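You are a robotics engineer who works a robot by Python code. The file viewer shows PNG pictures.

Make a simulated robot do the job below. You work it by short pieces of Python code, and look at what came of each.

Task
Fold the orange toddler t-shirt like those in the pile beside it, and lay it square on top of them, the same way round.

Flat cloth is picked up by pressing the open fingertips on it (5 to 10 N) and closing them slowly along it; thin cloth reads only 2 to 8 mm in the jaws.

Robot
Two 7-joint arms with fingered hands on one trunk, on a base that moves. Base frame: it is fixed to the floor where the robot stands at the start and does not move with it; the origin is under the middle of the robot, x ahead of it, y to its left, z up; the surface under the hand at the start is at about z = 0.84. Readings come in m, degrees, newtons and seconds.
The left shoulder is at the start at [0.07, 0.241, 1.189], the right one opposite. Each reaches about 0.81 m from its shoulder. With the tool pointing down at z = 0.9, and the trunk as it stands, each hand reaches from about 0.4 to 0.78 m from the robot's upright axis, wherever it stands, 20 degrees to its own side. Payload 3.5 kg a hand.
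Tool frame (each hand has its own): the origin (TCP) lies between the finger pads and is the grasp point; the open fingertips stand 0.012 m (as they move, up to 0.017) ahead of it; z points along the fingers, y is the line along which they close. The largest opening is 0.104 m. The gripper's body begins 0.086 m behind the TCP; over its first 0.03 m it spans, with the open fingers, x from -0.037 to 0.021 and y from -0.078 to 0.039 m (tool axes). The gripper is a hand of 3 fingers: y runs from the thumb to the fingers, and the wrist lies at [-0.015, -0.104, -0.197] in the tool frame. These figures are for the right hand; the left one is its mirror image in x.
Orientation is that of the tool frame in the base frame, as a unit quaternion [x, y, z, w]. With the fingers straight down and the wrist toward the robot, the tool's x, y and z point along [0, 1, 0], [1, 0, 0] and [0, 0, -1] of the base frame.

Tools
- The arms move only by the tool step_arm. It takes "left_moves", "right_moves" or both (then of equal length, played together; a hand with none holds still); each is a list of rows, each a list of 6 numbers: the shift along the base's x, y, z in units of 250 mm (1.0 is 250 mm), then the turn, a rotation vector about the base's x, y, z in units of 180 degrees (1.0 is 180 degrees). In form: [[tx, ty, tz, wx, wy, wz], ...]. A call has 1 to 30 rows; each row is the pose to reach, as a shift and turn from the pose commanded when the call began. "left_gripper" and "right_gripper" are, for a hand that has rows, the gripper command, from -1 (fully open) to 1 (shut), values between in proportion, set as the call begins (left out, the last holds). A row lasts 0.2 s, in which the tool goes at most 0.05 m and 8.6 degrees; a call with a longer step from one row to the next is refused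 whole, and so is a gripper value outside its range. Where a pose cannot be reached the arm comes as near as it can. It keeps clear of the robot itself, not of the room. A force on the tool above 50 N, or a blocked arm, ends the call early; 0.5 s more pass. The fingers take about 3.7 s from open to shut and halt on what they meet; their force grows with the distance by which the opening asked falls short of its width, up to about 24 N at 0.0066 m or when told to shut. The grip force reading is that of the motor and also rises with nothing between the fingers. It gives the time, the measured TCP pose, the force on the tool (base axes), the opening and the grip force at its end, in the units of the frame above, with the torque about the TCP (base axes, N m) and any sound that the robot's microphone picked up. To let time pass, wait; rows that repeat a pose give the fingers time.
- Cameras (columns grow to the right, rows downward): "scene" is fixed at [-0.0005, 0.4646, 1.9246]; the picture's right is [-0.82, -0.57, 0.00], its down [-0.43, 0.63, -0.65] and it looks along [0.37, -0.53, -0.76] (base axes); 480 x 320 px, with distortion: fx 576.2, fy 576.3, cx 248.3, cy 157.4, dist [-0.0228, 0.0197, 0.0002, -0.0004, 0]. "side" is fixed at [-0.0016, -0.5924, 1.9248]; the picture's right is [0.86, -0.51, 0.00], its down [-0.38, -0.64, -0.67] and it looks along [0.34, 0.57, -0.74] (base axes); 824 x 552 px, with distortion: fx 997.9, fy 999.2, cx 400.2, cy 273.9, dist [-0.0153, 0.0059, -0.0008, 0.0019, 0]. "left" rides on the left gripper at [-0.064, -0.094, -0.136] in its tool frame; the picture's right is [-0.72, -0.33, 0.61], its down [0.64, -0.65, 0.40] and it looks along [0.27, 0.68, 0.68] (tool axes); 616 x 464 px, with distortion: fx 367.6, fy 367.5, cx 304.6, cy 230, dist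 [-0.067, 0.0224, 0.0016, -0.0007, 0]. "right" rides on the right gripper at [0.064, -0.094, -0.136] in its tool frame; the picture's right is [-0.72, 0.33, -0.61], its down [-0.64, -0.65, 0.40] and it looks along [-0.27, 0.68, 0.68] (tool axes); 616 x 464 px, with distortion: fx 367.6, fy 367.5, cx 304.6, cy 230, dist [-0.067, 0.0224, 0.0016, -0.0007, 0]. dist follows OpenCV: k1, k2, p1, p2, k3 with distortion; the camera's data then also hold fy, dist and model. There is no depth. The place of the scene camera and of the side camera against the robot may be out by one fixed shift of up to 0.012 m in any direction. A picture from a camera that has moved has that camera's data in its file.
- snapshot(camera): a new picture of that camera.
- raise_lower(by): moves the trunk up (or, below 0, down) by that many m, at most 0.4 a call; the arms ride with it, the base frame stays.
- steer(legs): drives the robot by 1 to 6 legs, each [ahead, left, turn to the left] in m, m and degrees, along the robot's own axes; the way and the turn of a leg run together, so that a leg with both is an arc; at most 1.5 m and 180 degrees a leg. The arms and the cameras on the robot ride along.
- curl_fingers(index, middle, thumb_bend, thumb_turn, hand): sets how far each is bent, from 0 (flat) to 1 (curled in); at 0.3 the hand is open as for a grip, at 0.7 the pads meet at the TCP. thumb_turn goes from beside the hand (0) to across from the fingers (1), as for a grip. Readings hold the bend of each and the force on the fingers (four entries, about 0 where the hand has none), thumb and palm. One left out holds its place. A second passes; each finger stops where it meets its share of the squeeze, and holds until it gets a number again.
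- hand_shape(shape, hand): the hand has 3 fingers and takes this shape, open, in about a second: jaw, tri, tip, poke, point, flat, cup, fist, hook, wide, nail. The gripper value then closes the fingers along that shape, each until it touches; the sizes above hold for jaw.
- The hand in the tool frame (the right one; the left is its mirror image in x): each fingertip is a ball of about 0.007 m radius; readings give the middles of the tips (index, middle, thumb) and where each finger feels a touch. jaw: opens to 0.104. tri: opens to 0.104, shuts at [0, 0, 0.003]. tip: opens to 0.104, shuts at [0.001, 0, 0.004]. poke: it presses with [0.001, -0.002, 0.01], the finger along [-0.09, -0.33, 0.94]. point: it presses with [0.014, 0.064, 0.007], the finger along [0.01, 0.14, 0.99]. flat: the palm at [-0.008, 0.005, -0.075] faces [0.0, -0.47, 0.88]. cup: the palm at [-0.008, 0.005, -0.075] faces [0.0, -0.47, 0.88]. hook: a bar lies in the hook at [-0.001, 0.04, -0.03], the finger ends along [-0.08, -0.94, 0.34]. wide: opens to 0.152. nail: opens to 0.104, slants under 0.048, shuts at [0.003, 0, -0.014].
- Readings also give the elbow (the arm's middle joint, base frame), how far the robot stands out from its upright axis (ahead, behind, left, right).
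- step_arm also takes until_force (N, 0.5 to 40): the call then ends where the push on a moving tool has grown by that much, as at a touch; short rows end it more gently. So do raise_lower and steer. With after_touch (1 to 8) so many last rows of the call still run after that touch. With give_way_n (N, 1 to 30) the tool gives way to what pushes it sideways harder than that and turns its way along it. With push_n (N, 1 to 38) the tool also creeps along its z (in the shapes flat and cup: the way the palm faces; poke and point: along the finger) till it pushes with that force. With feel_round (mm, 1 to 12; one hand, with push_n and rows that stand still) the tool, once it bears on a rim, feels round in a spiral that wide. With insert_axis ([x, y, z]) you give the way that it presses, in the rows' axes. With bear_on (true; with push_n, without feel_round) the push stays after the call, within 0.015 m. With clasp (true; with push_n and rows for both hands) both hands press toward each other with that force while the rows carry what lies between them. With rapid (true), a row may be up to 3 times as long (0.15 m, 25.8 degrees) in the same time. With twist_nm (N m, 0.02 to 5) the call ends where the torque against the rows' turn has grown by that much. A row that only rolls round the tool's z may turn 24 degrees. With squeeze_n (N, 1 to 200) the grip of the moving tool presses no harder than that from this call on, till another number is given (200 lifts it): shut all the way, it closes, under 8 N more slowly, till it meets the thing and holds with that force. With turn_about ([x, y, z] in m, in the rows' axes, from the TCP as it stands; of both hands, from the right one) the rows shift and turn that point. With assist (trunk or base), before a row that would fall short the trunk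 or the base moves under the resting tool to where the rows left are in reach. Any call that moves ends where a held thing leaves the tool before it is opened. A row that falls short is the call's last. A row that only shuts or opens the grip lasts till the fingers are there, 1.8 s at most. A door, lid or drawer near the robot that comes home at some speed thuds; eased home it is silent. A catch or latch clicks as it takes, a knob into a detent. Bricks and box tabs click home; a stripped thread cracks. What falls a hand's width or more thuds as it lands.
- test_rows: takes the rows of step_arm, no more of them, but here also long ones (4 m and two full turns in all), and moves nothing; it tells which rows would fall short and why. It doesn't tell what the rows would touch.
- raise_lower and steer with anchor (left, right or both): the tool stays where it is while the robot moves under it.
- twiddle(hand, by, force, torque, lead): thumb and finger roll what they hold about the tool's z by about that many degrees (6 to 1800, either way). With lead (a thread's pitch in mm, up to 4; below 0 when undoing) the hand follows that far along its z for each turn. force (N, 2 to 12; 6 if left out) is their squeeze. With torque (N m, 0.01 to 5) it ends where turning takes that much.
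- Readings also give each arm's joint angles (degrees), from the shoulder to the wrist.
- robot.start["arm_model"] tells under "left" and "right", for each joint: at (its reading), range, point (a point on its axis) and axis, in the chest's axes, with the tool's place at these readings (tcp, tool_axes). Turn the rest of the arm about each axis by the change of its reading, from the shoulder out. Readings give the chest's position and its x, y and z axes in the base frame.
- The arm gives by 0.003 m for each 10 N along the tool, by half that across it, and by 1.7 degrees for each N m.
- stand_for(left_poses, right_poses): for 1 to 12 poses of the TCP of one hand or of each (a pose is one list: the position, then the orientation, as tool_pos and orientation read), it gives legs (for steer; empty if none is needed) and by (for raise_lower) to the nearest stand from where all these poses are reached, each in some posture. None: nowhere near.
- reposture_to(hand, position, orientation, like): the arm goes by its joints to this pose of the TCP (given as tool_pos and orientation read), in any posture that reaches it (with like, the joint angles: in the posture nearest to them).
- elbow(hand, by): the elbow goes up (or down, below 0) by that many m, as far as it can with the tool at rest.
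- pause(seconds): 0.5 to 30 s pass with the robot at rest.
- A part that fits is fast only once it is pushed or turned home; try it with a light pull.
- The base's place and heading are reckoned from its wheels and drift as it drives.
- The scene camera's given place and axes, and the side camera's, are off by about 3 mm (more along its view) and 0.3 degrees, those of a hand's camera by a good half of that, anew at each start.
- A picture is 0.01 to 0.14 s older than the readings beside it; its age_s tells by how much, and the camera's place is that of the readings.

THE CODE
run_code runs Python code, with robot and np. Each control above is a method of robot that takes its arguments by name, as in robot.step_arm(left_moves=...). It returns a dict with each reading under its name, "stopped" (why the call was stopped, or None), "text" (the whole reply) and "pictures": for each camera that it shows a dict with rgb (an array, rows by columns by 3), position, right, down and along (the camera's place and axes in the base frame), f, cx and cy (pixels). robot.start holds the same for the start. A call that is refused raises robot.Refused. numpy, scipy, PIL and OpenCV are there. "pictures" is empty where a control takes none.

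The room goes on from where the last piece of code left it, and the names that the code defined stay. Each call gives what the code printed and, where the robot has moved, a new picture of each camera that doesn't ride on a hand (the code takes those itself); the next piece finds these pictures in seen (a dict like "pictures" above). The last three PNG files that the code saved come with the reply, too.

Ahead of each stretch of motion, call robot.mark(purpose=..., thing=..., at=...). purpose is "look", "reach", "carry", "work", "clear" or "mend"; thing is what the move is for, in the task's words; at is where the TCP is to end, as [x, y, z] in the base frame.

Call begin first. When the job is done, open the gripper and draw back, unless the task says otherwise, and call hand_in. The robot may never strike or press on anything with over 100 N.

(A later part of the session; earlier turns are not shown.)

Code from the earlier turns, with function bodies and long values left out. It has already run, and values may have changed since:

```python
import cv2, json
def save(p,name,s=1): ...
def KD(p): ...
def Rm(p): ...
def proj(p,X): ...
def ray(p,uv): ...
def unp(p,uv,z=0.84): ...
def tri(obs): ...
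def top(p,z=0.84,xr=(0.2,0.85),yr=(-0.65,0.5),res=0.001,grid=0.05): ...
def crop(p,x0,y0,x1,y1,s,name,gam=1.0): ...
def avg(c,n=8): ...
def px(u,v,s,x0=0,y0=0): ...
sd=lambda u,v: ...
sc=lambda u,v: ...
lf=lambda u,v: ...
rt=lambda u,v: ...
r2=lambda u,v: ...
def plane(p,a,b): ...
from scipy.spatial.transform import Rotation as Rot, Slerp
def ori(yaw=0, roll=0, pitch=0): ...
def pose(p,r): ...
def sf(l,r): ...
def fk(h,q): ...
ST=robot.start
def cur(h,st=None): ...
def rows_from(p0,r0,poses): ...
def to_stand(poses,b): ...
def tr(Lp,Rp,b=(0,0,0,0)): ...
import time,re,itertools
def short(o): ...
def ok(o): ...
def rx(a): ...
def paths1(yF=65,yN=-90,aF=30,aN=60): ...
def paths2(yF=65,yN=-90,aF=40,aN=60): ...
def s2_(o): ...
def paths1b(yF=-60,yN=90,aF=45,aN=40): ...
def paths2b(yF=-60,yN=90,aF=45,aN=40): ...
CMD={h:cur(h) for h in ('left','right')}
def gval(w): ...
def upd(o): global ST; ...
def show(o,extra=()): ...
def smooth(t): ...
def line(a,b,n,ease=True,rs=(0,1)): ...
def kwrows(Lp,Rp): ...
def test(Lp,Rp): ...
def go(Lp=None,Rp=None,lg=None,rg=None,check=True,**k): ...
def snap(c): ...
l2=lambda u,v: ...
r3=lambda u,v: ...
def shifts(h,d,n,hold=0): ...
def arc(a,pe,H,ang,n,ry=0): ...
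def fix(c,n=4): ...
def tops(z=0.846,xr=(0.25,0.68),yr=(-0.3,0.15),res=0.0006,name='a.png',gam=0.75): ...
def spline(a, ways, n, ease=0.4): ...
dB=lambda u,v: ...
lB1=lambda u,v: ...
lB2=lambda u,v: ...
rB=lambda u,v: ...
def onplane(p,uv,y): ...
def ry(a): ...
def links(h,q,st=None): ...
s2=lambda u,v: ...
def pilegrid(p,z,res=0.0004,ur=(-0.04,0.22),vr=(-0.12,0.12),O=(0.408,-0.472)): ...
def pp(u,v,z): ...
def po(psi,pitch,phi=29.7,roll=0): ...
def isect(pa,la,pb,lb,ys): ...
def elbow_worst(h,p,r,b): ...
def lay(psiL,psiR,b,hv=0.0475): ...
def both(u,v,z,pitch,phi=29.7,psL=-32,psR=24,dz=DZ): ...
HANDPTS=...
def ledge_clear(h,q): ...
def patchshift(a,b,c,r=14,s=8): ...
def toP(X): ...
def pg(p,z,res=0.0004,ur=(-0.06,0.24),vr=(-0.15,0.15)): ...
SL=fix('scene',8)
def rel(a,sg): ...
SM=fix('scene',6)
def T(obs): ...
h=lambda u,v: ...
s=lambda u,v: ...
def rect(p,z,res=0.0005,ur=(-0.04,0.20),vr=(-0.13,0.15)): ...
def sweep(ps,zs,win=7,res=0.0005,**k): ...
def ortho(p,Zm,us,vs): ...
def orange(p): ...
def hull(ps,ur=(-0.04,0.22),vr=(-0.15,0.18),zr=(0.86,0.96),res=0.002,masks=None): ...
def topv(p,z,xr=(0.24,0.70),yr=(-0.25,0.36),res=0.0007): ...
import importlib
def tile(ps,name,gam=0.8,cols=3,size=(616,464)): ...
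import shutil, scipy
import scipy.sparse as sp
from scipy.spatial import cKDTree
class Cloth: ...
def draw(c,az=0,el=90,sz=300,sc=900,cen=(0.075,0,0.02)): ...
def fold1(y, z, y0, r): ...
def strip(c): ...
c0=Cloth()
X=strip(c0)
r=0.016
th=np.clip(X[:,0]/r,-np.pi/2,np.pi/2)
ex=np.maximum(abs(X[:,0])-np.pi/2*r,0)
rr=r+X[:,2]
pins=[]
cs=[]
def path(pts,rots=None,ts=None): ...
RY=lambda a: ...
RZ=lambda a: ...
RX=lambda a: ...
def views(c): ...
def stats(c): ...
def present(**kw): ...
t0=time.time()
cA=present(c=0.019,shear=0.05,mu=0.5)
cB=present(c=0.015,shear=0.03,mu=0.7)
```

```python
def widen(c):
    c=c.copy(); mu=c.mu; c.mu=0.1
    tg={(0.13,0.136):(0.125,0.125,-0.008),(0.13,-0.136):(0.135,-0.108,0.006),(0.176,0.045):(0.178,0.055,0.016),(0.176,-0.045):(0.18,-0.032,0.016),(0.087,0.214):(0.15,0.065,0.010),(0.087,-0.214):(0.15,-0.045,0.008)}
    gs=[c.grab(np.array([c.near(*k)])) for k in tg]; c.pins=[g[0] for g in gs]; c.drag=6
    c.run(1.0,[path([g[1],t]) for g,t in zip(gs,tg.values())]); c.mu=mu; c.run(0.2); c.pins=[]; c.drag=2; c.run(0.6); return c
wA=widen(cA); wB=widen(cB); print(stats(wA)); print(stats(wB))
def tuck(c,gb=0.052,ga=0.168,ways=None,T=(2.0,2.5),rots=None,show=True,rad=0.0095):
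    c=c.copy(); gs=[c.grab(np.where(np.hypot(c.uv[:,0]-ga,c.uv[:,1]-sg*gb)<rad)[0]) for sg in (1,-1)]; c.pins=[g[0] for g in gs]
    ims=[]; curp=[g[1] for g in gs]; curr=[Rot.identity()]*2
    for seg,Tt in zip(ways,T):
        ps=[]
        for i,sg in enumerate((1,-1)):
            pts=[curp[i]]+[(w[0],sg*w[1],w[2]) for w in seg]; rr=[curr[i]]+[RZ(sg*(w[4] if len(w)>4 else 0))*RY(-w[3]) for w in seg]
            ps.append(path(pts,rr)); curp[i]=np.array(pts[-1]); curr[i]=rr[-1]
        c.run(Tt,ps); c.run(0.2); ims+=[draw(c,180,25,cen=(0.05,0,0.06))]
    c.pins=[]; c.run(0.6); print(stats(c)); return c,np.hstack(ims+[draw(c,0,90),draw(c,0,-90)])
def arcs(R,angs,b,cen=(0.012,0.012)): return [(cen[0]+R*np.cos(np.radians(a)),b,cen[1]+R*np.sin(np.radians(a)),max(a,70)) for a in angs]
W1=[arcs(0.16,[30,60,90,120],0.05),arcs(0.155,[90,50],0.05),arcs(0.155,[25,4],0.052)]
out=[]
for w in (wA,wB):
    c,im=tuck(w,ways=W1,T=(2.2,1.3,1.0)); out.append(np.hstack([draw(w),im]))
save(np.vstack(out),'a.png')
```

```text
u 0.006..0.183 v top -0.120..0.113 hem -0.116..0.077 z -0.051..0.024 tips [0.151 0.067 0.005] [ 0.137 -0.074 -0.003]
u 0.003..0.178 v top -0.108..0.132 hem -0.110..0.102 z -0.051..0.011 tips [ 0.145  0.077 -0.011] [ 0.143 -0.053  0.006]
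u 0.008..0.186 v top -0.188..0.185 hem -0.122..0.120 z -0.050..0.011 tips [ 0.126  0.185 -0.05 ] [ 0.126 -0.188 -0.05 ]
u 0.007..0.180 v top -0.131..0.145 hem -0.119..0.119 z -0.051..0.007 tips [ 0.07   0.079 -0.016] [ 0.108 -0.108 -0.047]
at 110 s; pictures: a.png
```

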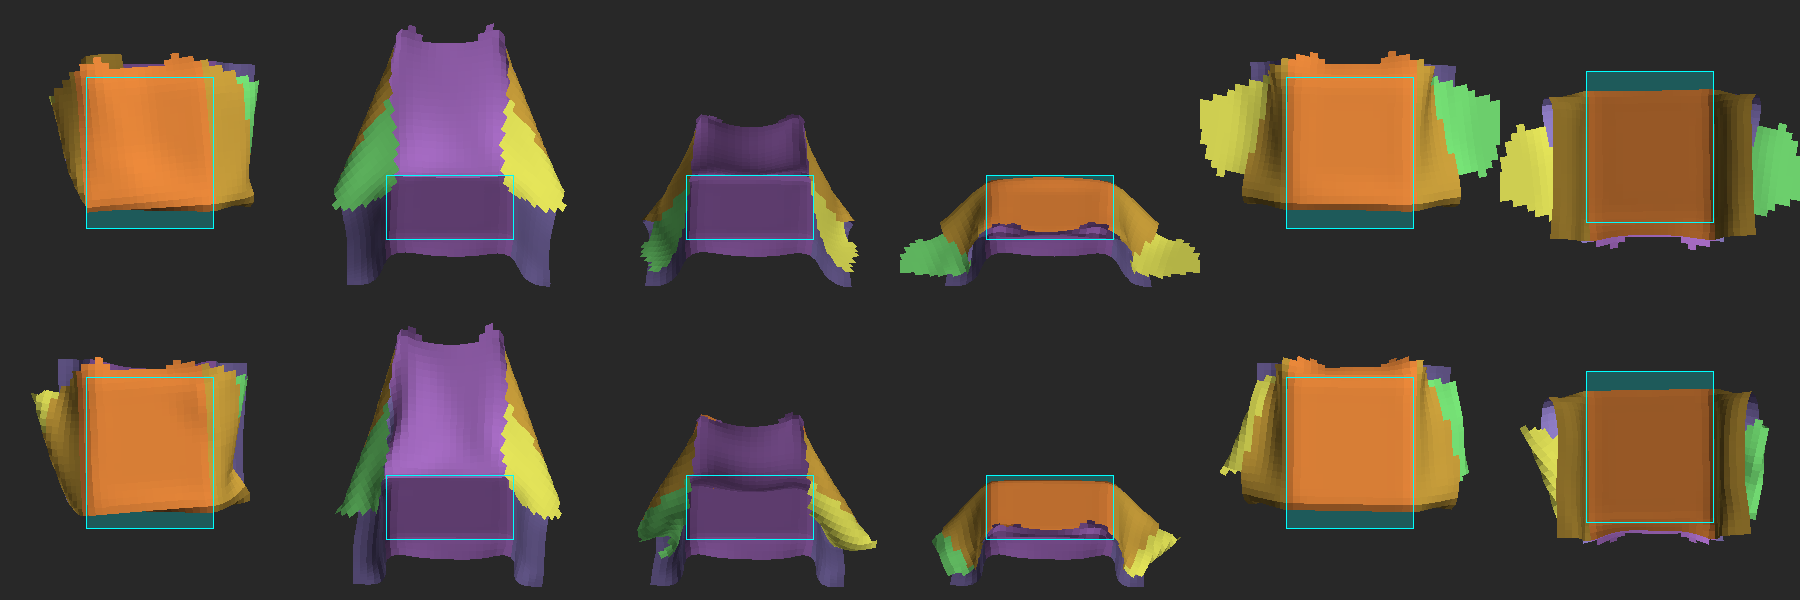

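```python
def widen(c):
    c=c.copy(); mu=c.mu; c.mu=0.15
    tg={(0.13,0.136):(0.125,0.125,-0.008),(0.13,-0.136):(0.135,-0.108,0.006),(0.176,0.045):(0.176,0.055,0.018),(0.176,-0.045):(0.178,-0.032,0.018),(0.087,0.214):(0.15,0.055,0.012),(0.087,-0.214):(0.15,-0.04,0.010)}
    gs=[c.grab(np.array([c.near(*k)])) for k in tg]; hm=c.grab(np.where(c.uv[:,0]<0.02)[0]); c.pins=[g[0] for g in gs]+[hm[0]]; c.drag=6
    c.run(1.0,[path([g[1],t]) for g,t in zip(gs,tg.values())]+[path([hm[1],hm[1]+1e-6])]); c.mu=mu; c.run(0.2); c.pins=[]; c.drag=2; c.run(0.6); return c
cA.mu=0.7; cB.mu=0.9
wA=widen(cA); wB=widen(cB); print(stats(wA)); print(stats(wB))
out=[]
for w in (wA,wB):
    c,im=tuck(w,ways=W1,T=(2.2,1.3,1.0)); out.append(np.hstack([draw(w),im]))
save(np.vstack(out),'a.png')
```

```text
u -0.002..0.179 v top -0.102..0.107 hem -0.081..0.077 z -0.034..0.027 tips [0.151 0.03  0.01 ] [ 0.149 -0.01   0.006]
u 0.001..0.175 v top -0.098..0.095 hem -0.082..0.077 z -0.042..0.023 tips [0.15  0.055 0.01 ] [ 0.151 -0.033  0.009]
u 0.004..0.180 v top -0.078..0.084 hem -0.086..0.077 z -0.023..0.029 tips [0.078 0.066 0.01 ] [ 0.076 -0.067  0.011]
u 0.002..0.175 v top -0.088..0.096 hem -0.082..0.077 z -0.037..0.030 tips [0.15  0.043 0.01 ] [ 0.086 -0.002  0.007]
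at 110 s; pictures: a.png
```

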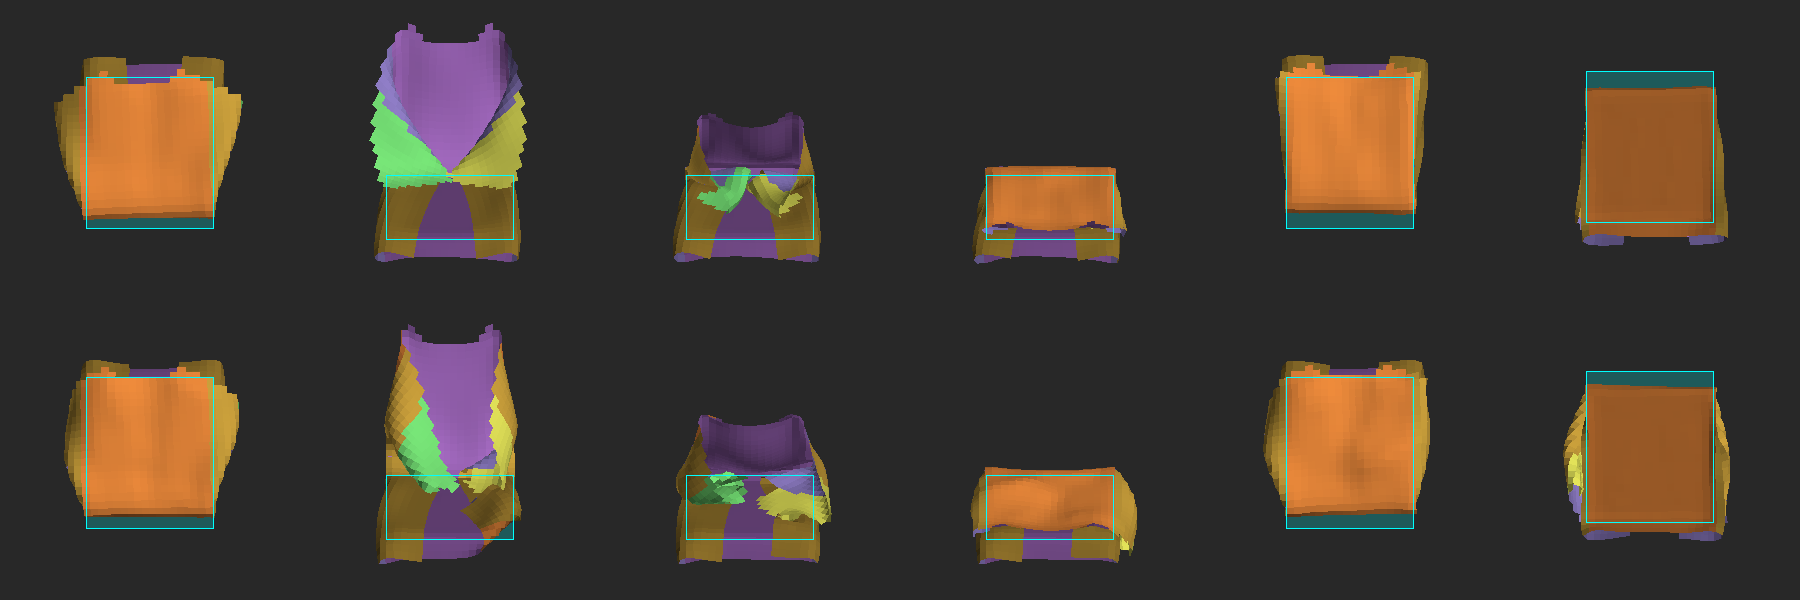

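```python
def present2(cc=0.02,shear=0.05,mu=0.7,pv=0.047,sq=0.35):
    c=Cloth(c=cc,shear=shear,mu=0.05,mub=0.8); X=strip(c); a=X[:,0]+0.004
    r=0.014; th=np.clip(a/r,-np.pi/2,np.pi/2); ex=np.maximum(abs(a)-np.pi/2*r,0); rr=r+X[:,2]
    c.x=np.c_[0.21+rr*np.sin(th),X[:,1],0.175-r+rr*np.cos(th)-ex]
    gs=[c.grab(np.where((abs(a)<0.014)&(abs(c.x[:,1]-sg*pv)<0.011))[0]) for sg in (1,-1)]
    c.pins=[g[0] for g in gs]; c.drag=5; c.run(0.5)
    # sleeves' upper edges drawn outward and down by soft forces (no pins), as seen in the real hang
    for k in range(40):
        for sg in (1,-1):
            w=np.exp(-((c.uv[:,0]-0.125)**2+(c.uv[:,1]-sg*0.14)**2)/0.025**2)
            i=c.near(0.13,sg*0.136); c.v[:,1]+=w*np.clip((sg*0.125-c.x[i,1])*40,-0.6,0.6)
        c.run(0.02)
    c.mu=mu; c.drag=2
    ps=[path([g[1],(0.13,g[1][1],0.085),(0.05,g[1][1],0.035),(0.008,g[1][1],0.018)],[RY(0),RY(-30),RY(-60),RY(-80)]) for g in gs]
    n=100
    for k in range(n):
        for sg in (1,-1):
            w=np.exp(-((c.uv[:,0]-0.125)**2+(c.uv[:,1]-sg*0.14)**2)/0.025**2)
            i=c.near(0.13,sg*0.136); c.v[:,1]+=w*np.clip((sg*0.125-c.x[i,1])*40,-0.6,0.6)
        c.run(0.024,[(lambda t,f=f,k=k: f((k+t)/n)) for f in ps])
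    c.pins=[]; c.run(0.6); return c
ENS=[]
for kw in (dict(cc=0.024,shear=0.1,mu=0.6),dict(cc=0.02,shear=0.04,mu=0.8),dict(cc=0.017,shear=0.1,mu=0.6)):
    c=present2(**kw); ENS.append(c); print(stats(c))
save(np.vstack([views(c) for c in ENS]),'a.png')
```

```text
u 0.000..0.177 v top -0.114..0.115 hem -0.113..0.114 z -0.051..0.033 tips [0.16  0.046 0.005] [ 0.156 -0.031  0.004]
u 0.000..0.176 v top -0.104..0.105 hem -0.079..0.079 z -0.028..0.028 tips [0.163 0.026 0.006] [ 0.156 -0.015  0.006]
u -0.003..0.173 v top -0.105..0.102 hem -0.080..0.079 z -0.027..0.024 tips [0.155 0.02  0.008] [ 0.149 -0.011  0.006]
at 110 s; pictures: a.png
```

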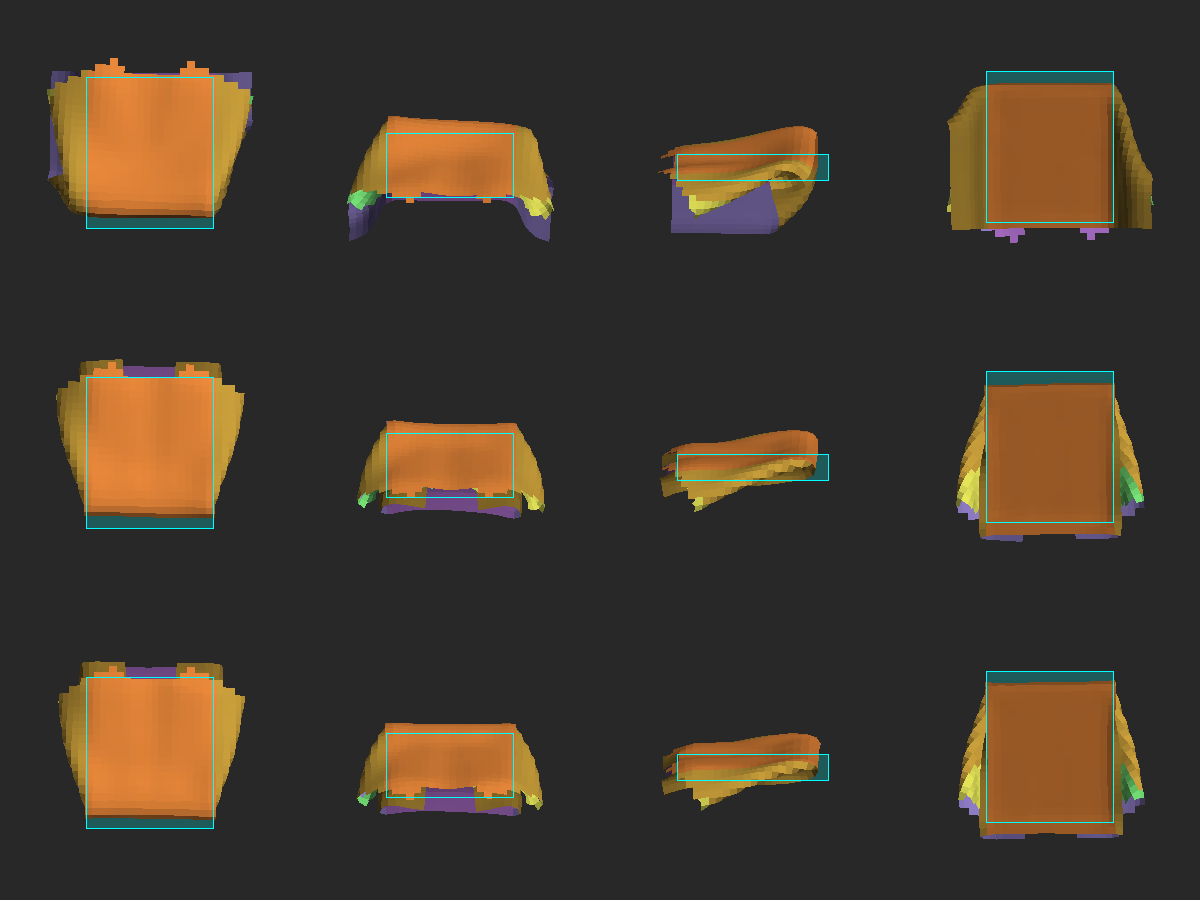

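```python
def arcs(R,angs,b,yaw=0,cen=(0.012,0.012)): return [(cen[0]+R*np.cos(np.radians(a)),b,cen[1]+R*np.sin(np.radians(a)),max(a,70),yaw) for a in angs]
plans={
 'to120':[arcs(0.16,[30,60,90,120],0.05),arcs(0.155,[90,50],0.05),arcs(0.155,[25,4],0.052)],
 'to90n':[arcs(0.16,[30],0.045,-10)+arcs(0.16,[60,90],0.035,-35),arcs(0.158,[50],0.035,-35),arcs(0.158,[25],0.04,-25)+arcs(0.158,[4],0.052,0)],
 'to60n':[arcs(0.16,[30],0.045,-10)+arcs(0.16,[60],0.035,-35),arcs(0.158,[40],0.035,-35),arcs(0.158,[20],0.04,-25)+arcs(0.158,[4],0.052,0)],
}
out=[]
for nm,W in plans.items():
    print(nm)
    for w in ENS[1:]:
        c,im=tuck(w,ways=W,T=(2.0,1.2,1.0)); out.append(cv2.resize(im,None,fx=0.7,fy=0.7,interpolation=cv2.INTER_AREA))
save(np.vstack(out),'a.png')
```

```text
to120
u 0.002..0.177 v top -0.080..0.082 hem -0.079..0.080 z -0.020..0.034 tips [0.075 0.066 0.011] [ 0.073 -0.063  0.01 ]
u 0.002..0.174 v top -0.078..0.078 hem -0.080..0.079 z -0.018..0.027 tips [0.082 0.072 0.011] [ 0.073 -0.073  0.01 ]
to90n
u 0.003..0.175 v top -0.101..0.105 hem -0.079..0.080 z -0.020..0.027 tips [0.144 0.006 0.007] [0.136 0.005 0.006]
u 0.003..0.176 v top -0.101..0.103 hem -0.080..0.079 z -0.018..0.022 tips [0.15  0.009 0.005] [0.147 0.007 0.006]
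to60n
u 0.004..0.179 v top -0.104..0.105 hem -0.079..0.079 z -0.027..0.027 tips [0.163 0.024 0.004] [ 0.155 -0.01   0.004]
u 0.005..0.179 v top -0.104..0.105 hem -0.080..0.078 z -0.023..0.023 tips [0.161 0.012 0.001] [0.156 0.001 0.003]
at 110 s; pictures: a.png
```

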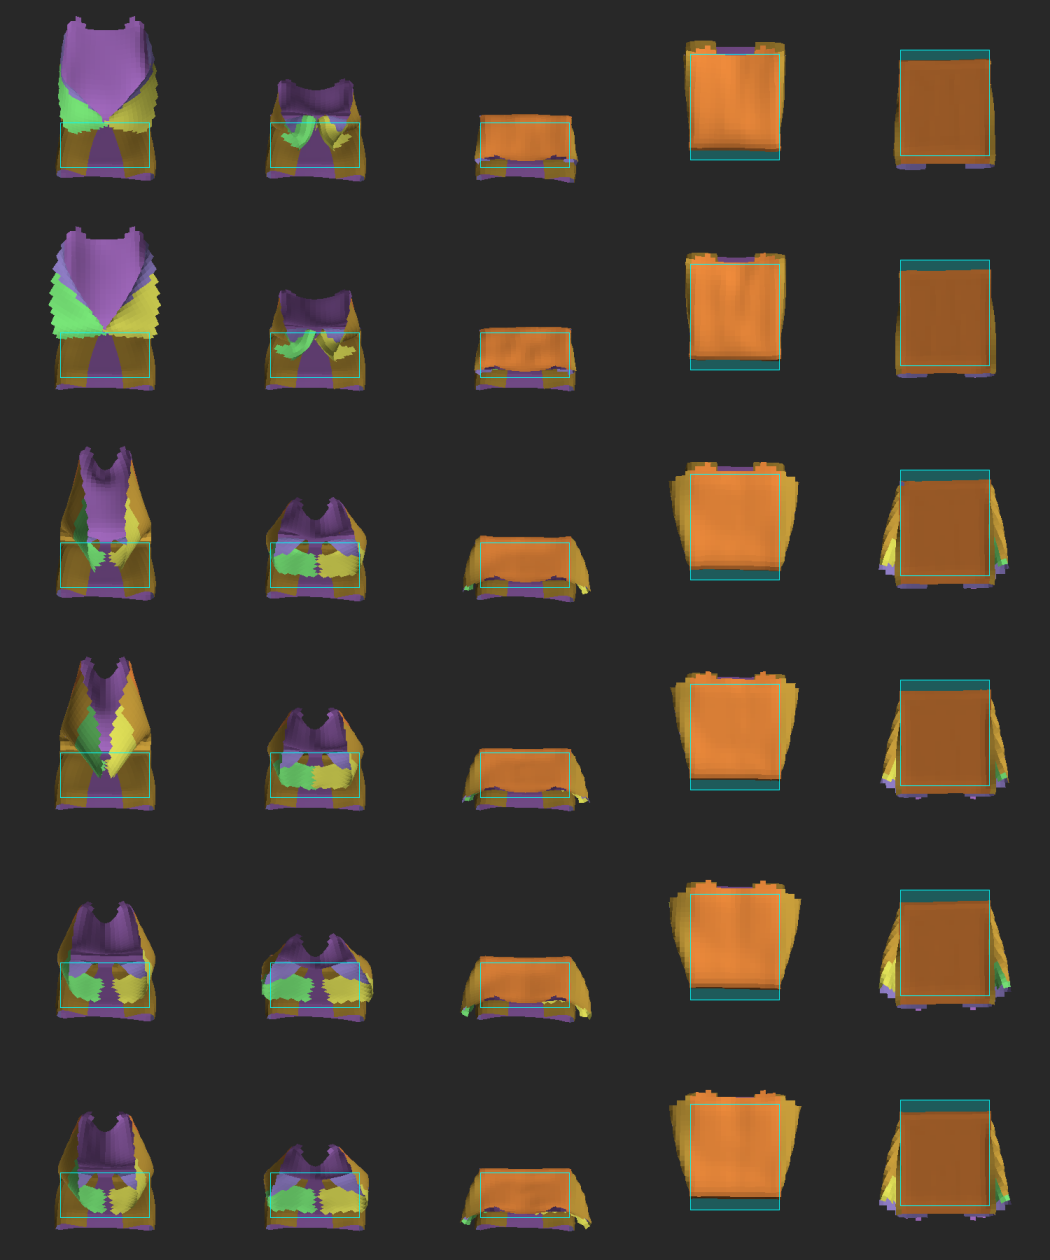

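```python
def trial(plans,ens,T=(2.4,1.6,1.0),f=0.7):
    out=[]
    for nm,(W,kw) in plans.items():
        print(nm)
        for w in ens:
            c,im=tuck(w,ways=W,T=T,**kw); out.append(cv2.resize(im,None,fx=f,fy=f,interpolation=cv2.INTER_AREA))
    n=len(ens); save(np.vstack([np.hstack(out[i:i+n]) for i in range(0,len(out),n)]),'a.png')
def arcs(R,angs,b,yaw=0,cen=(0.012,0.012)): return [(cen[0]+R*np.cos(np.radians(a)),b,cen[1]+R*np.sin(np.radians(a)),min(max(a,70),120),yaw) for a in angs]
plans={
 'to150':([arcs(0.16,[30,60,90,120,150],0.05),arcs(0.155,[120,90,50],0.05),arcs(0.155,[25,4],0.052)],{}),
 'to150n':([arcs(0.16,[30],0.045,-10)+arcs(0.16,[60,90,120,150],0.035,-35),arcs(0.158,[120,90,50],0.035,-35),arcs(0.158,[25],0.04,-25)+arcs(0.158,[4],0.052,0)],{}),
 'to125n':([arcs(0.16,[30],0.045,-10)+arcs(0.16,[60,90,125],0.035,-35),arcs(0.158,[90,50],0.035,-35),arcs(0.158,[25],0.04,-25)+arcs(0.158,[4],0.052,0)],{}),
 'F150n':([arcs(0.15,[30],0.06,-10)+arcs(0.148,[60,90,120,150],0.04,-35),arcs(0.145,[120,90,50],0.04,-35),arcs(0.145,[25],0.05,-25)+arcs(0.148,[4],0.066,0)],dict(gb=0.068,ga=0.16)),
}
trial(plans,ENS[1:],f=0.6)
```

```text
to150
u 0.001..0.178 v top -0.078..0.081 hem -0.079..0.080 z -0.020..0.032 tips [0.061 0.075 0.012] [ 0.061 -0.072  0.013]
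u 0.002..0.174 v top -0.081..0.083 hem -0.080..0.079 z -0.018..0.029 tips [0.066 0.083 0.009] [ 0.066 -0.081  0.009]
to150n
u -0.001..0.179 v top -0.098..0.071 hem -0.079..0.080 z -0.019..0.032 tips [0.074 0.061 0.012] [0.105 0.024 0.009]
u 0.002..0.177 v top -0.077..0.075 hem -0.080..0.079 z -0.018..0.028 tips [0.087 0.075 0.01 ] [ 0.099 -0.034  0.011]
to125n
u -0.001..0.176 v top -0.096..0.073 hem -0.079..0.081 z -0.019..0.035 tips [0.1   0.031 0.01 ] [0.107 0.025 0.01 ]
u 0.003..0.175 v top -0.071..0.078 hem -0.080..0.079 z -0.017..0.034 tips [0.099 0.041 0.011] [ 0.102 -0.013  0.007]
F150n
u -0.001..0.179 v top -0.096..0.074 hem -0.079..0.081 z -0.020..0.031 tips [0.073 0.06  0.011] [0.105 0.026 0.01 ]
u 0.001..0.174 v top -0.081..0.078 hem -0.080..0.079 z -0.017..0.028 tips [0.075 0.062 0.011] [0.098 0.049 0.011]
at 110 s; pictures: a.png
```

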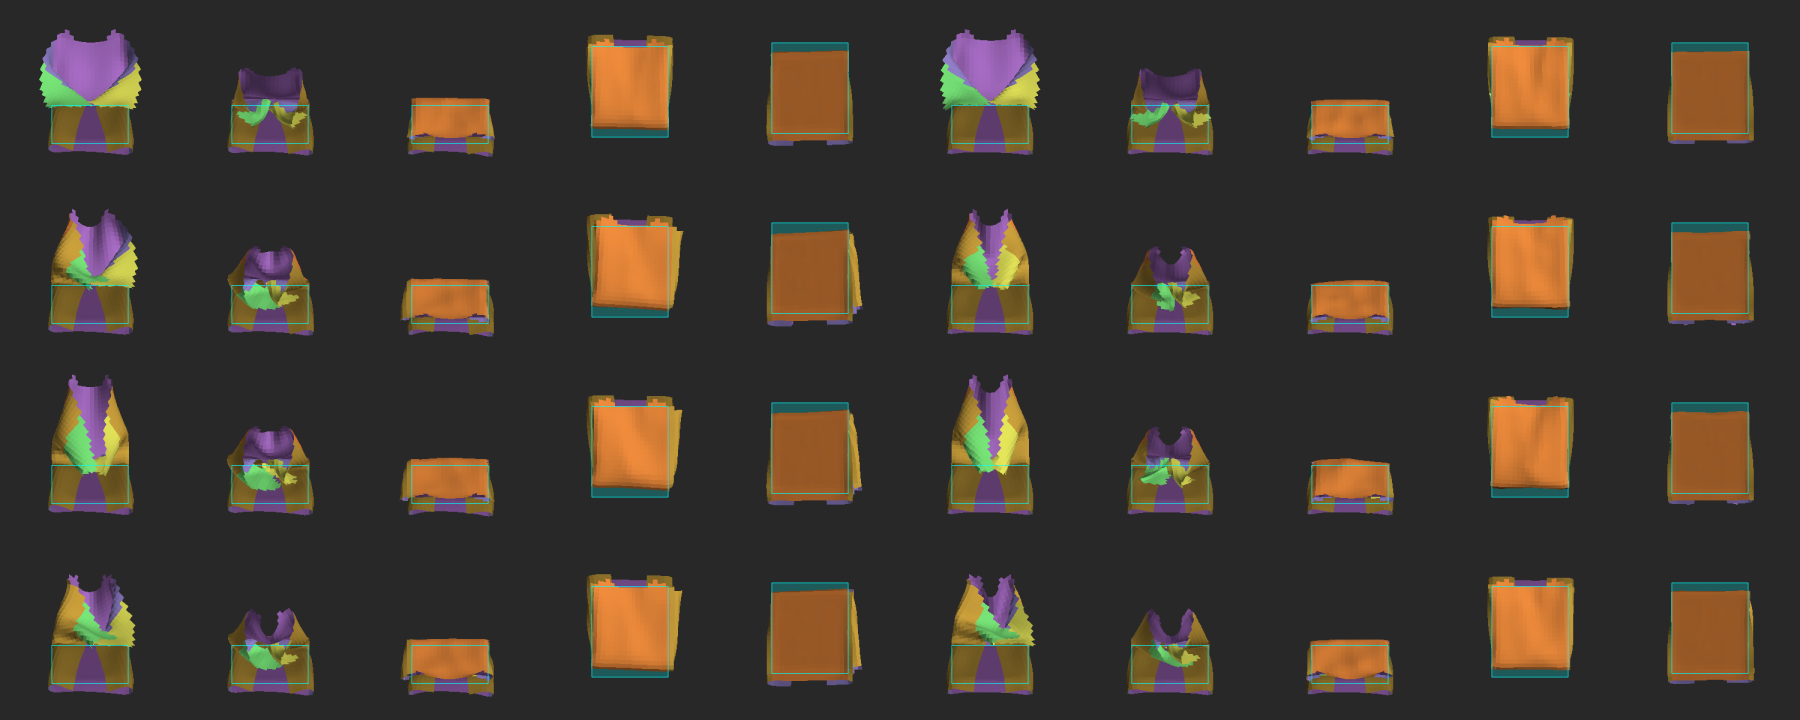

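```python
def tuck1(c,g,ways,T,rad=0.012):
    c=c.copy(); gs=c.grab(np.where(np.hypot(c.uv[:,0]-g[0],c.uv[:,1]-g[1])<rad)[0]); c.pins=[gs[0]]
    ims=[]; p_=gs[1]; r_=Rot.identity()
    for seg,Tt in zip(ways,T):
        pts=[p_]+[w[:3] for w in seg]; rr=[r_]+[RZ(w[4])*RY(-w[3]) for w in seg]
        c.run(Tt,[path(pts,rr)]); c.run(0.2); p_=np.array(pts[-1]); r_=rr[-1]; ims+=[draw(c,180,25,cen=(0.05,0,0.06))]
    c.pins=[]; c.run(0.6); print(stats(c)); return c,np.hstack(ims+[draw(c,0,90),draw(c,0,-90)])
out=[]
for g,W in [((0.155,0),[arcs(0.145,[30,60,90,120],0),arcs(0.142,[90,50],0),arcs(0.142,[25,4],0)]),
            ((0.155,0),[arcs(0.145,[30,60,90,120,145],0),arcs(0.142,[120,90,50],0),arcs(0.142,[25,4],0)]),
            ((0.168,0.05),[arcs(0.16,[30],0.04)+arcs(0.16,[60,90,125],0.02),arcs(0.158,[90,50],0.03),arcs(0.156,[25,4],0.05)])]:
    row=[]
    for w in ENS[1:]:
        c,im=tuck1(w,g,W,(2.2,1.4,1.0)); row.append(cv2.resize(im,None,fx=0.6,fy=0.6,interpolation=cv2.INTER_AREA))
    out.append(np.hstack(row))
save(np.vstack(out),'a.png')
```

```text
u -0.018..0.178 v top -0.102..0.093 hem -0.079..0.080 z -0.029..0.036 tips [0.105 0.029 0.011] [ 0.108 -0.014  0.008]
u -0.005..0.174 v top -0.092..0.101 hem -0.080..0.079 z -0.017..0.041 tips [ 0.122 -0.022  0.01 ] [ 0.111 -0.014  0.011]
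u -0.008..0.178 v top -0.082..0.072 hem -0.079..0.080 z -0.016..0.038 tips [0.074 0.051 0.011] [ 0.085 -0.043  0.01 ]
u -0.003..0.174 v top -0.070..0.097 hem -0.080..0.079 z -0.017..0.031 tips [ 0.122 -0.032  0.01 ] [ 0.086 -0.041  0.011]
u -0.007..0.176 v top -0.074..0.076 hem -0.079..0.081 z -0.019..0.046 tips [0.057 0.071 0.014] [0.136 0.015 0.007]
u -0.005..0.174 v top -0.106..0.081 hem -0.080..0.079 z -0.027..0.028 tips [0.088 0.002 0.005] [ 0.145 -0.015  0.007]
at 110 s; pictures: a.png
```

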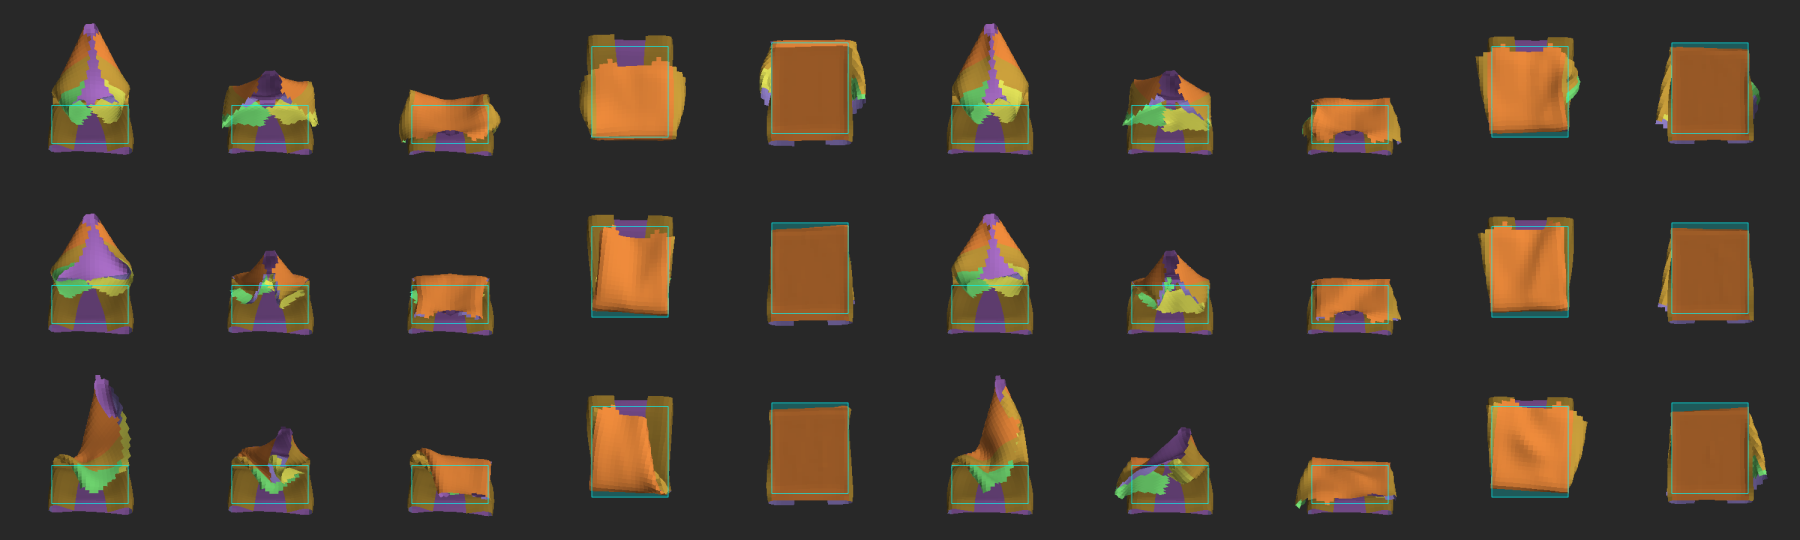

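```python
B0=np.array(ST['robot x, y, heading']); print(B0)
def as_if(Pp,b):
    # poses as they would lie relative to the present stand, if the base stood at b=(x,y,heading)
    Rz=Rot.from_euler('z',B0[2]-b[2],degrees=True)
    return [(Rz.apply(np.array(p)-[b[0],b[1],0])+[B0[0],B0[1],0],Rz*r) for p,r in Pp] if Pp else None
def tb(Lp,Rp,b): return robot.test_rows(**kwrows(as_if(Lp,b),as_if(Rp,b)))
def wrist(h,q): return q[0]+q[1].apply([0.015*(1 if h=='left' else -1),-0.104,-0.197])
print(HANDPTS)
b=(-0.04,-0.165,-13)
for ps in (-30,-10,10):
  for pt in (-10,-20,-30):
    for ro in (-5,-20):
        q=(pp(0.165,0.06,0.915),po(ps,pt,roll=ro)); q0=(pp(0.14,0.07,0.97),po(ps,pt/2,roll=ro))
        o=tb([q0,q],[CMD['right']]*2,b); print('L',ps,pt,ro,s2_(o)[0][:70],np.round(wrist('left',q),3),round(ledge_clear('left',q),3))
for ps in (-20,0):
  for pt in (0,-10):
    for ro in (10,20):
        q=(pp(0.168,-0.038,0.917),po(ps,pt,roll=ro)); q0=(pp(0.13,-0.05,0.97),po(ps,5,roll=ro))
        o=tb([CMD['left']]*2,[q0,q],b); print('R',ps,pt,ro,s2_(o)[1][:70],np.round(wrist('right',q),3),round(ledge_clear('right',q),3))
```

```text
[ -0.0665  -0.1618 -25.2   ]
[[-0.03   0.012  0.   ]
 [-0.03   0.032 -0.035]
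 [-0.03   0.05  -0.07 ]
 [-0.03   0.04  -0.09 ]
 [-0.03   0.039 -0.116]
 [-0.03   0.    -0.15 ]
 [ 0.022  0.012  0.   ]
 [ 0.022  0.032 -0.035]
 [ 0.022  0.05  -0.07 ]
 [ 0.022  0.04  -0.09 ]
 [ 0.022  0.039 -0.116]
 [ 0.022  0.    -0.15 ]]
L -30 -10 -5 l:ok [ 0.439 -0.291  1.117] 0.093
L -30 -10 -20 l:ok [ 0.412 -0.253  1.09 ] 0.105
L -30 -20 -5 l:ok [ 0.47  -0.273  1.122] 0.091
L -30 -20 -20 l:ok [ 0.439 -0.237  1.096] 0.099
L -30 -30 -5 l:ok [ 0.502 -0.255  1.121] 0.099
L -30 -30 -20 l:ok [ 0.467 -0.222  1.097] 0.103
L -10 -10 -5 l:ok [ 0.441 -0.327  1.123] 0.091
L -10 -10 -20 l:ok [ 0.414 -0.287  1.104] 0.101
L -10 -20 -5 l:ok [ 0.473 -0.309  1.131] 0.092
L -10 -20 -20 l:ok [ 0.443 -0.27   1.113] 0.098
L -10 -30 -5 l:ok [ 0.506 -0.29   1.132] 0.102
L -10 -30 -20 l:ok [ 0.473 -0.253  1.116] 0.105
L 10 -10 -5 l:ok [ 0.455 -0.36   1.127] 0.09
L 10 -10 -20 l:ok [ 0.428 -0.318  1.117] 0.1
L 10 -20 -5 l:ok [ 0.487 -0.342  1.136] 0.094
L 10 -20 -20 l:ok [ 0.459 -0.3    1.126] 0.099
L 10 -30 -5 l:ok [ 0.521 -0.322  1.138] 0.106
L 10 -30 -20 l:ok [ 0.492 -0.281  1.129] 0.108
R -20 0 10 r:ok [ 0.49  -0.484  1.115] 0.082
R -20 0 20 r:ok [ 0.507 -0.514  1.109] 0.085
R -20 -10 10 r:ok [ 0.521 -0.466  1.13 ] 0.085
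R -20 -10 20 r:ok [ 0.537 -0.496  1.124] 0.089
R 0 0 10 r:ok [ 0.507 -0.516  1.108] 0.082
R 0 0 20 r:ok [ 0.523 -0.544  1.097] 0.085
R 0 -10 10 r:ok [ 0.537 -0.499  1.124] 0.084
R 0 -10 20 r:row 2 (row 2: the arm would meet the other arm; short by 0.017 m and [ 0.551 -0.528  1.112] 0.087
at 110 s; pictures: scene, side
```

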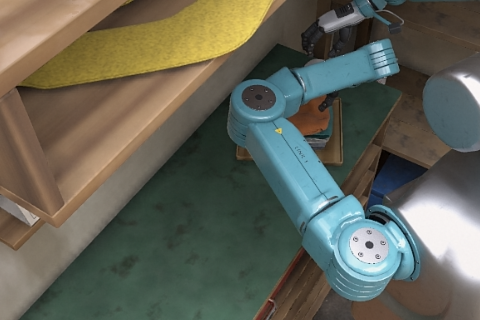

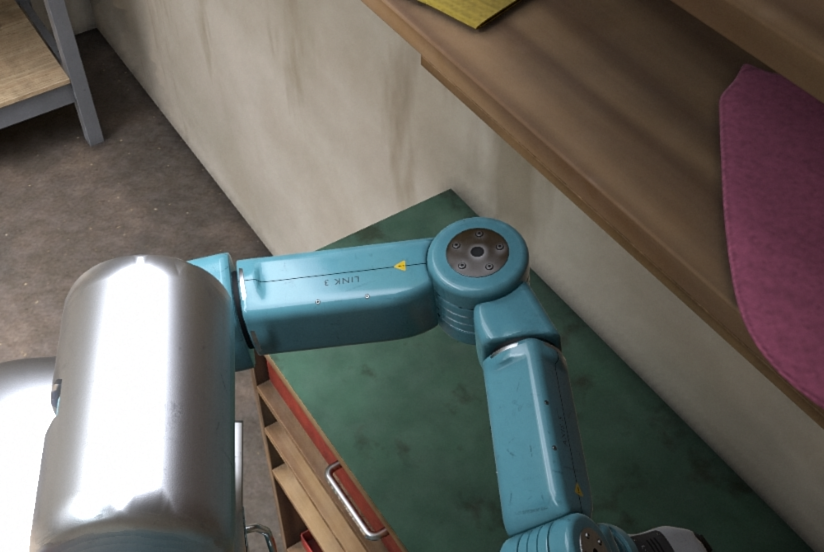

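```python
E2=[ENS[1],ENS[2],wA]
for kw in (dict(cc=0.022,shear=0.03,mu=1.0),dict(cc=0.018,shear=0.02,mu=0.5)):
    c=present2(**kw); print(stats(c)); E2.append(c)
def seg(c,ways,T):
    ps=[]
    for i,sg in enumerate((1,-1)):
        pts=[c.cp[i]]+[(w[0],sg*w[1],w[2]) for w in ways]; rr=[c.cr[i]]+[RZ(sg*w[4])*RY(-w[3]) for w in ways]
        ps.append(path(pts,rr))
    c.run(T,ps); c.cp=[f(1)[0] for f in ps]; c.cr=[f(1)[1] for f in ps]
def hold(c,gb=0.05,ga=0.168,rad=0.0095):
    c=c.copy(); gs=[c.grab(np.where(np.hypot(c.uv[:,0]-ga,c.uv[:,1]-sg*gb)<rad)[0]) for sg in (1,-1)]; c.pins=[g[0] for g in gs]
    c.cp=[g[1] for g in gs]; c.cr=[Rot.identity()]*2; return c
OP=[]
for w in E2:
    c=hold(w); seg(c,arcs(0.16,[30,60,90],0.048)+arcs(0.17,[115],0.048)+arcs(0.18,[130],0.048),2.4); c.run(0.2); OP.append(c); print(stats(c))
save(np.vstack([np.hstack([draw(c,180,25,cen=(0.05,0,0.06)) for c in OP]),np.hstack([draw(c,-90,10,cen=(0.03,0,0.06)) for c in OP])]),'a.png')
```

```text
u 0.002..0.178 v top -0.105..0.106 hem -0.079..0.079 z -0.026..0.031 tips [0.166 0.028 0.004] [ 0.158 -0.013  0.005]
u -0.001..0.175 v top -0.097..0.100 hem -0.079..0.079 z -0.038..0.024 tips [0.162 0.044 0.005] [ 0.158 -0.028  0.008]
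u -0.105..0.177 v top -0.084..0.087 hem -0.078..0.080 z -0.016..0.158 tips [0.031 0.087 0.01 ] [ 0.034 -0.083  0.013]
u -0.104..0.173 v top -0.090..0.089 hem -0.080..0.079 z -0.017..0.158 tips [ 0.006  0.089 -0.   ] [ 0.008 -0.09   0.004]
u -0.105..0.179 v top -0.087..0.086 hem -0.085..0.077 z -0.021..0.158 tips [0.03  0.086 0.01 ] [ 0.028 -0.087  0.009]
u -0.105..0.180 v top -0.086..0.088 hem -0.078..0.079 z -0.015..0.158 tips [0.044 0.085 0.015] [ 0.046 -0.081  0.018]
u -0.105..0.177 v top -0.090..0.089 hem -0.079..0.080 z -0.025..0.158 tips [ 0.027  0.089 -0.003] [ 0.024 -0.09   0.002]
at 110 s; pictures: a.png
```

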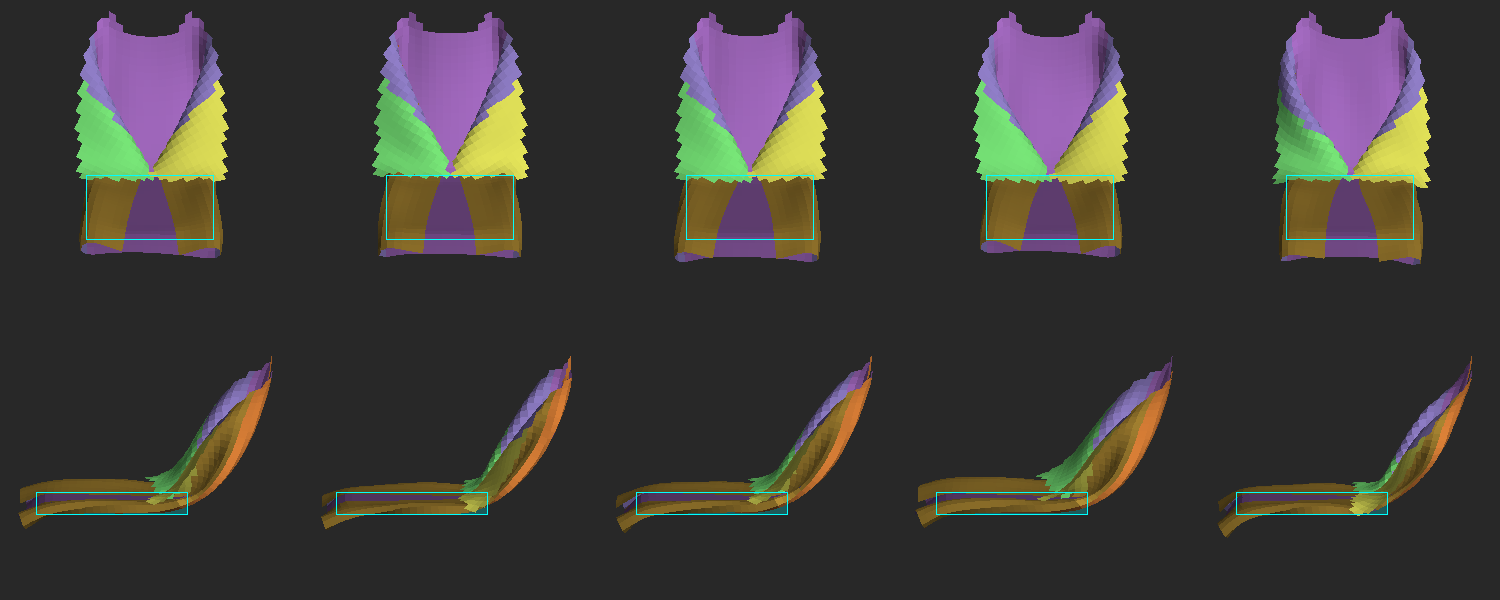

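```python
cen=(-0.003,0.012)
cl={'taut':arcs(0.16,[100,70,45,22],0.048,0,cen)+arcs(0.157,[4],0.049,0,cen),
    'low':arcs(0.15,[105],0.048,0,cen)+arcs(0.125,[70,40],0.048,0,cen)+arcs(0.145,[18],0.048,0,cen)+arcs(0.157,[4],0.049,0,cen),
    'narrow':arcs(0.16,[105],0.04,-15,cen)+arcs(0.16,[70,45],0.034,-30,cen)+arcs(0.16,[22],0.04,-20,cen)+arcs(0.157,[4],0.049,0,cen)}
rows=[]
for nm,W in cl.items():
    print(nm); row=[]
    for c in OP:
        c=c.copy(); seg(c,W,2.2); c.pins=[]; c.run(0.5); print(stats(c)); row.append(draw(c,0,90))
    rows.append(np.hstack(row))
save(np.vstack(rows),'b.png')
```

```text
taut
u -0.002..0.179 v top -0.076..0.083 hem -0.079..0.080 z -0.020..0.033 tips [0.062 0.079 0.012] [ 0.067 -0.067  0.012]
u -0.004..0.174 v top -0.081..0.089 hem -0.080..0.079 z -0.017..0.027 tips [0.067 0.087 0.006] [ 0.067 -0.078  0.011]
u 0.000..0.181 v top -0.079..0.084 hem -0.088..0.077 z -0.025..0.031 tips [0.066 0.077 0.012] [ 0.07  -0.073  0.011]
u -0.000..0.182 v top -0.082..0.090 hem -0.078..0.080 z -0.020..0.035 tips [0.057 0.078 0.012] [ 0.057 -0.077  0.012]
u 0.001..0.179 v top -0.087..0.094 hem -0.079..0.080 z -0.027..0.030 tips [ 0.04   0.089 -0.004] [ 0.041 -0.087  0.005]
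low
u -0.007..0.178 v top -0.086..0.088 hem -0.079..0.080 z -0.019..0.040 tips [ 0.04   0.084 -0.   ] [ 0.041 -0.081  0.006]
u -0.008..0.174 v top -0.084..0.086 hem -0.080..0.079 z -0.017..0.032 tips [0.042 0.086 0.007] [ 0.044 -0.084  0.009]
u -0.007..0.179 v top -0.088..0.087 hem -0.087..0.077 z -0.023..0.037 tips [0.036 0.084 0.   ] [ 0.036 -0.087  0.002]
u -0.007..0.181 v top -0.093..0.093 hem -0.078..0.080 z -0.020..0.045 tips [0.053 0.084 0.002] [ 0.054 -0.08   0.003]
u -0.003..0.178 v top -0.091..0.094 hem -0.079..0.080 z -0.026..0.033 tips [ 0.039  0.086 -0.009] [ 0.033 -0.086 -0.007]
narrow
u -0.002..0.178 v top -0.074..0.075 hem -0.079..0.081 z -0.020..0.034 tips [0.079 0.063 0.011] [ 0.081 -0.052  0.01 ]
u -0.004..0.174 v top -0.077..0.078 hem -0.080..0.079 z -0.018..0.029 tips [0.077 0.072 0.01 ] [ 0.081 -0.06   0.01 ]
u 0.000..0.180 v top -0.077..0.076 hem -0.088..0.077 z -0.025..0.033 tips [0.083 0.059 0.01 ] [ 0.086 -0.056  0.01 ]
u -0.000..0.182 v top -0.076..0.076 hem -0.079..0.080 z -0.019..0.035 tips [0.078 0.065 0.011] [ 0.079 -0.061  0.011]
u 0.002..0.179 v top -0.078..0.083 hem -0.079..0.080 z -0.027..0.028 tips [0.059 0.083 0.008] [ 0.062 -0.078  0.01 ]
at 110 s; pictures: b.png
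```

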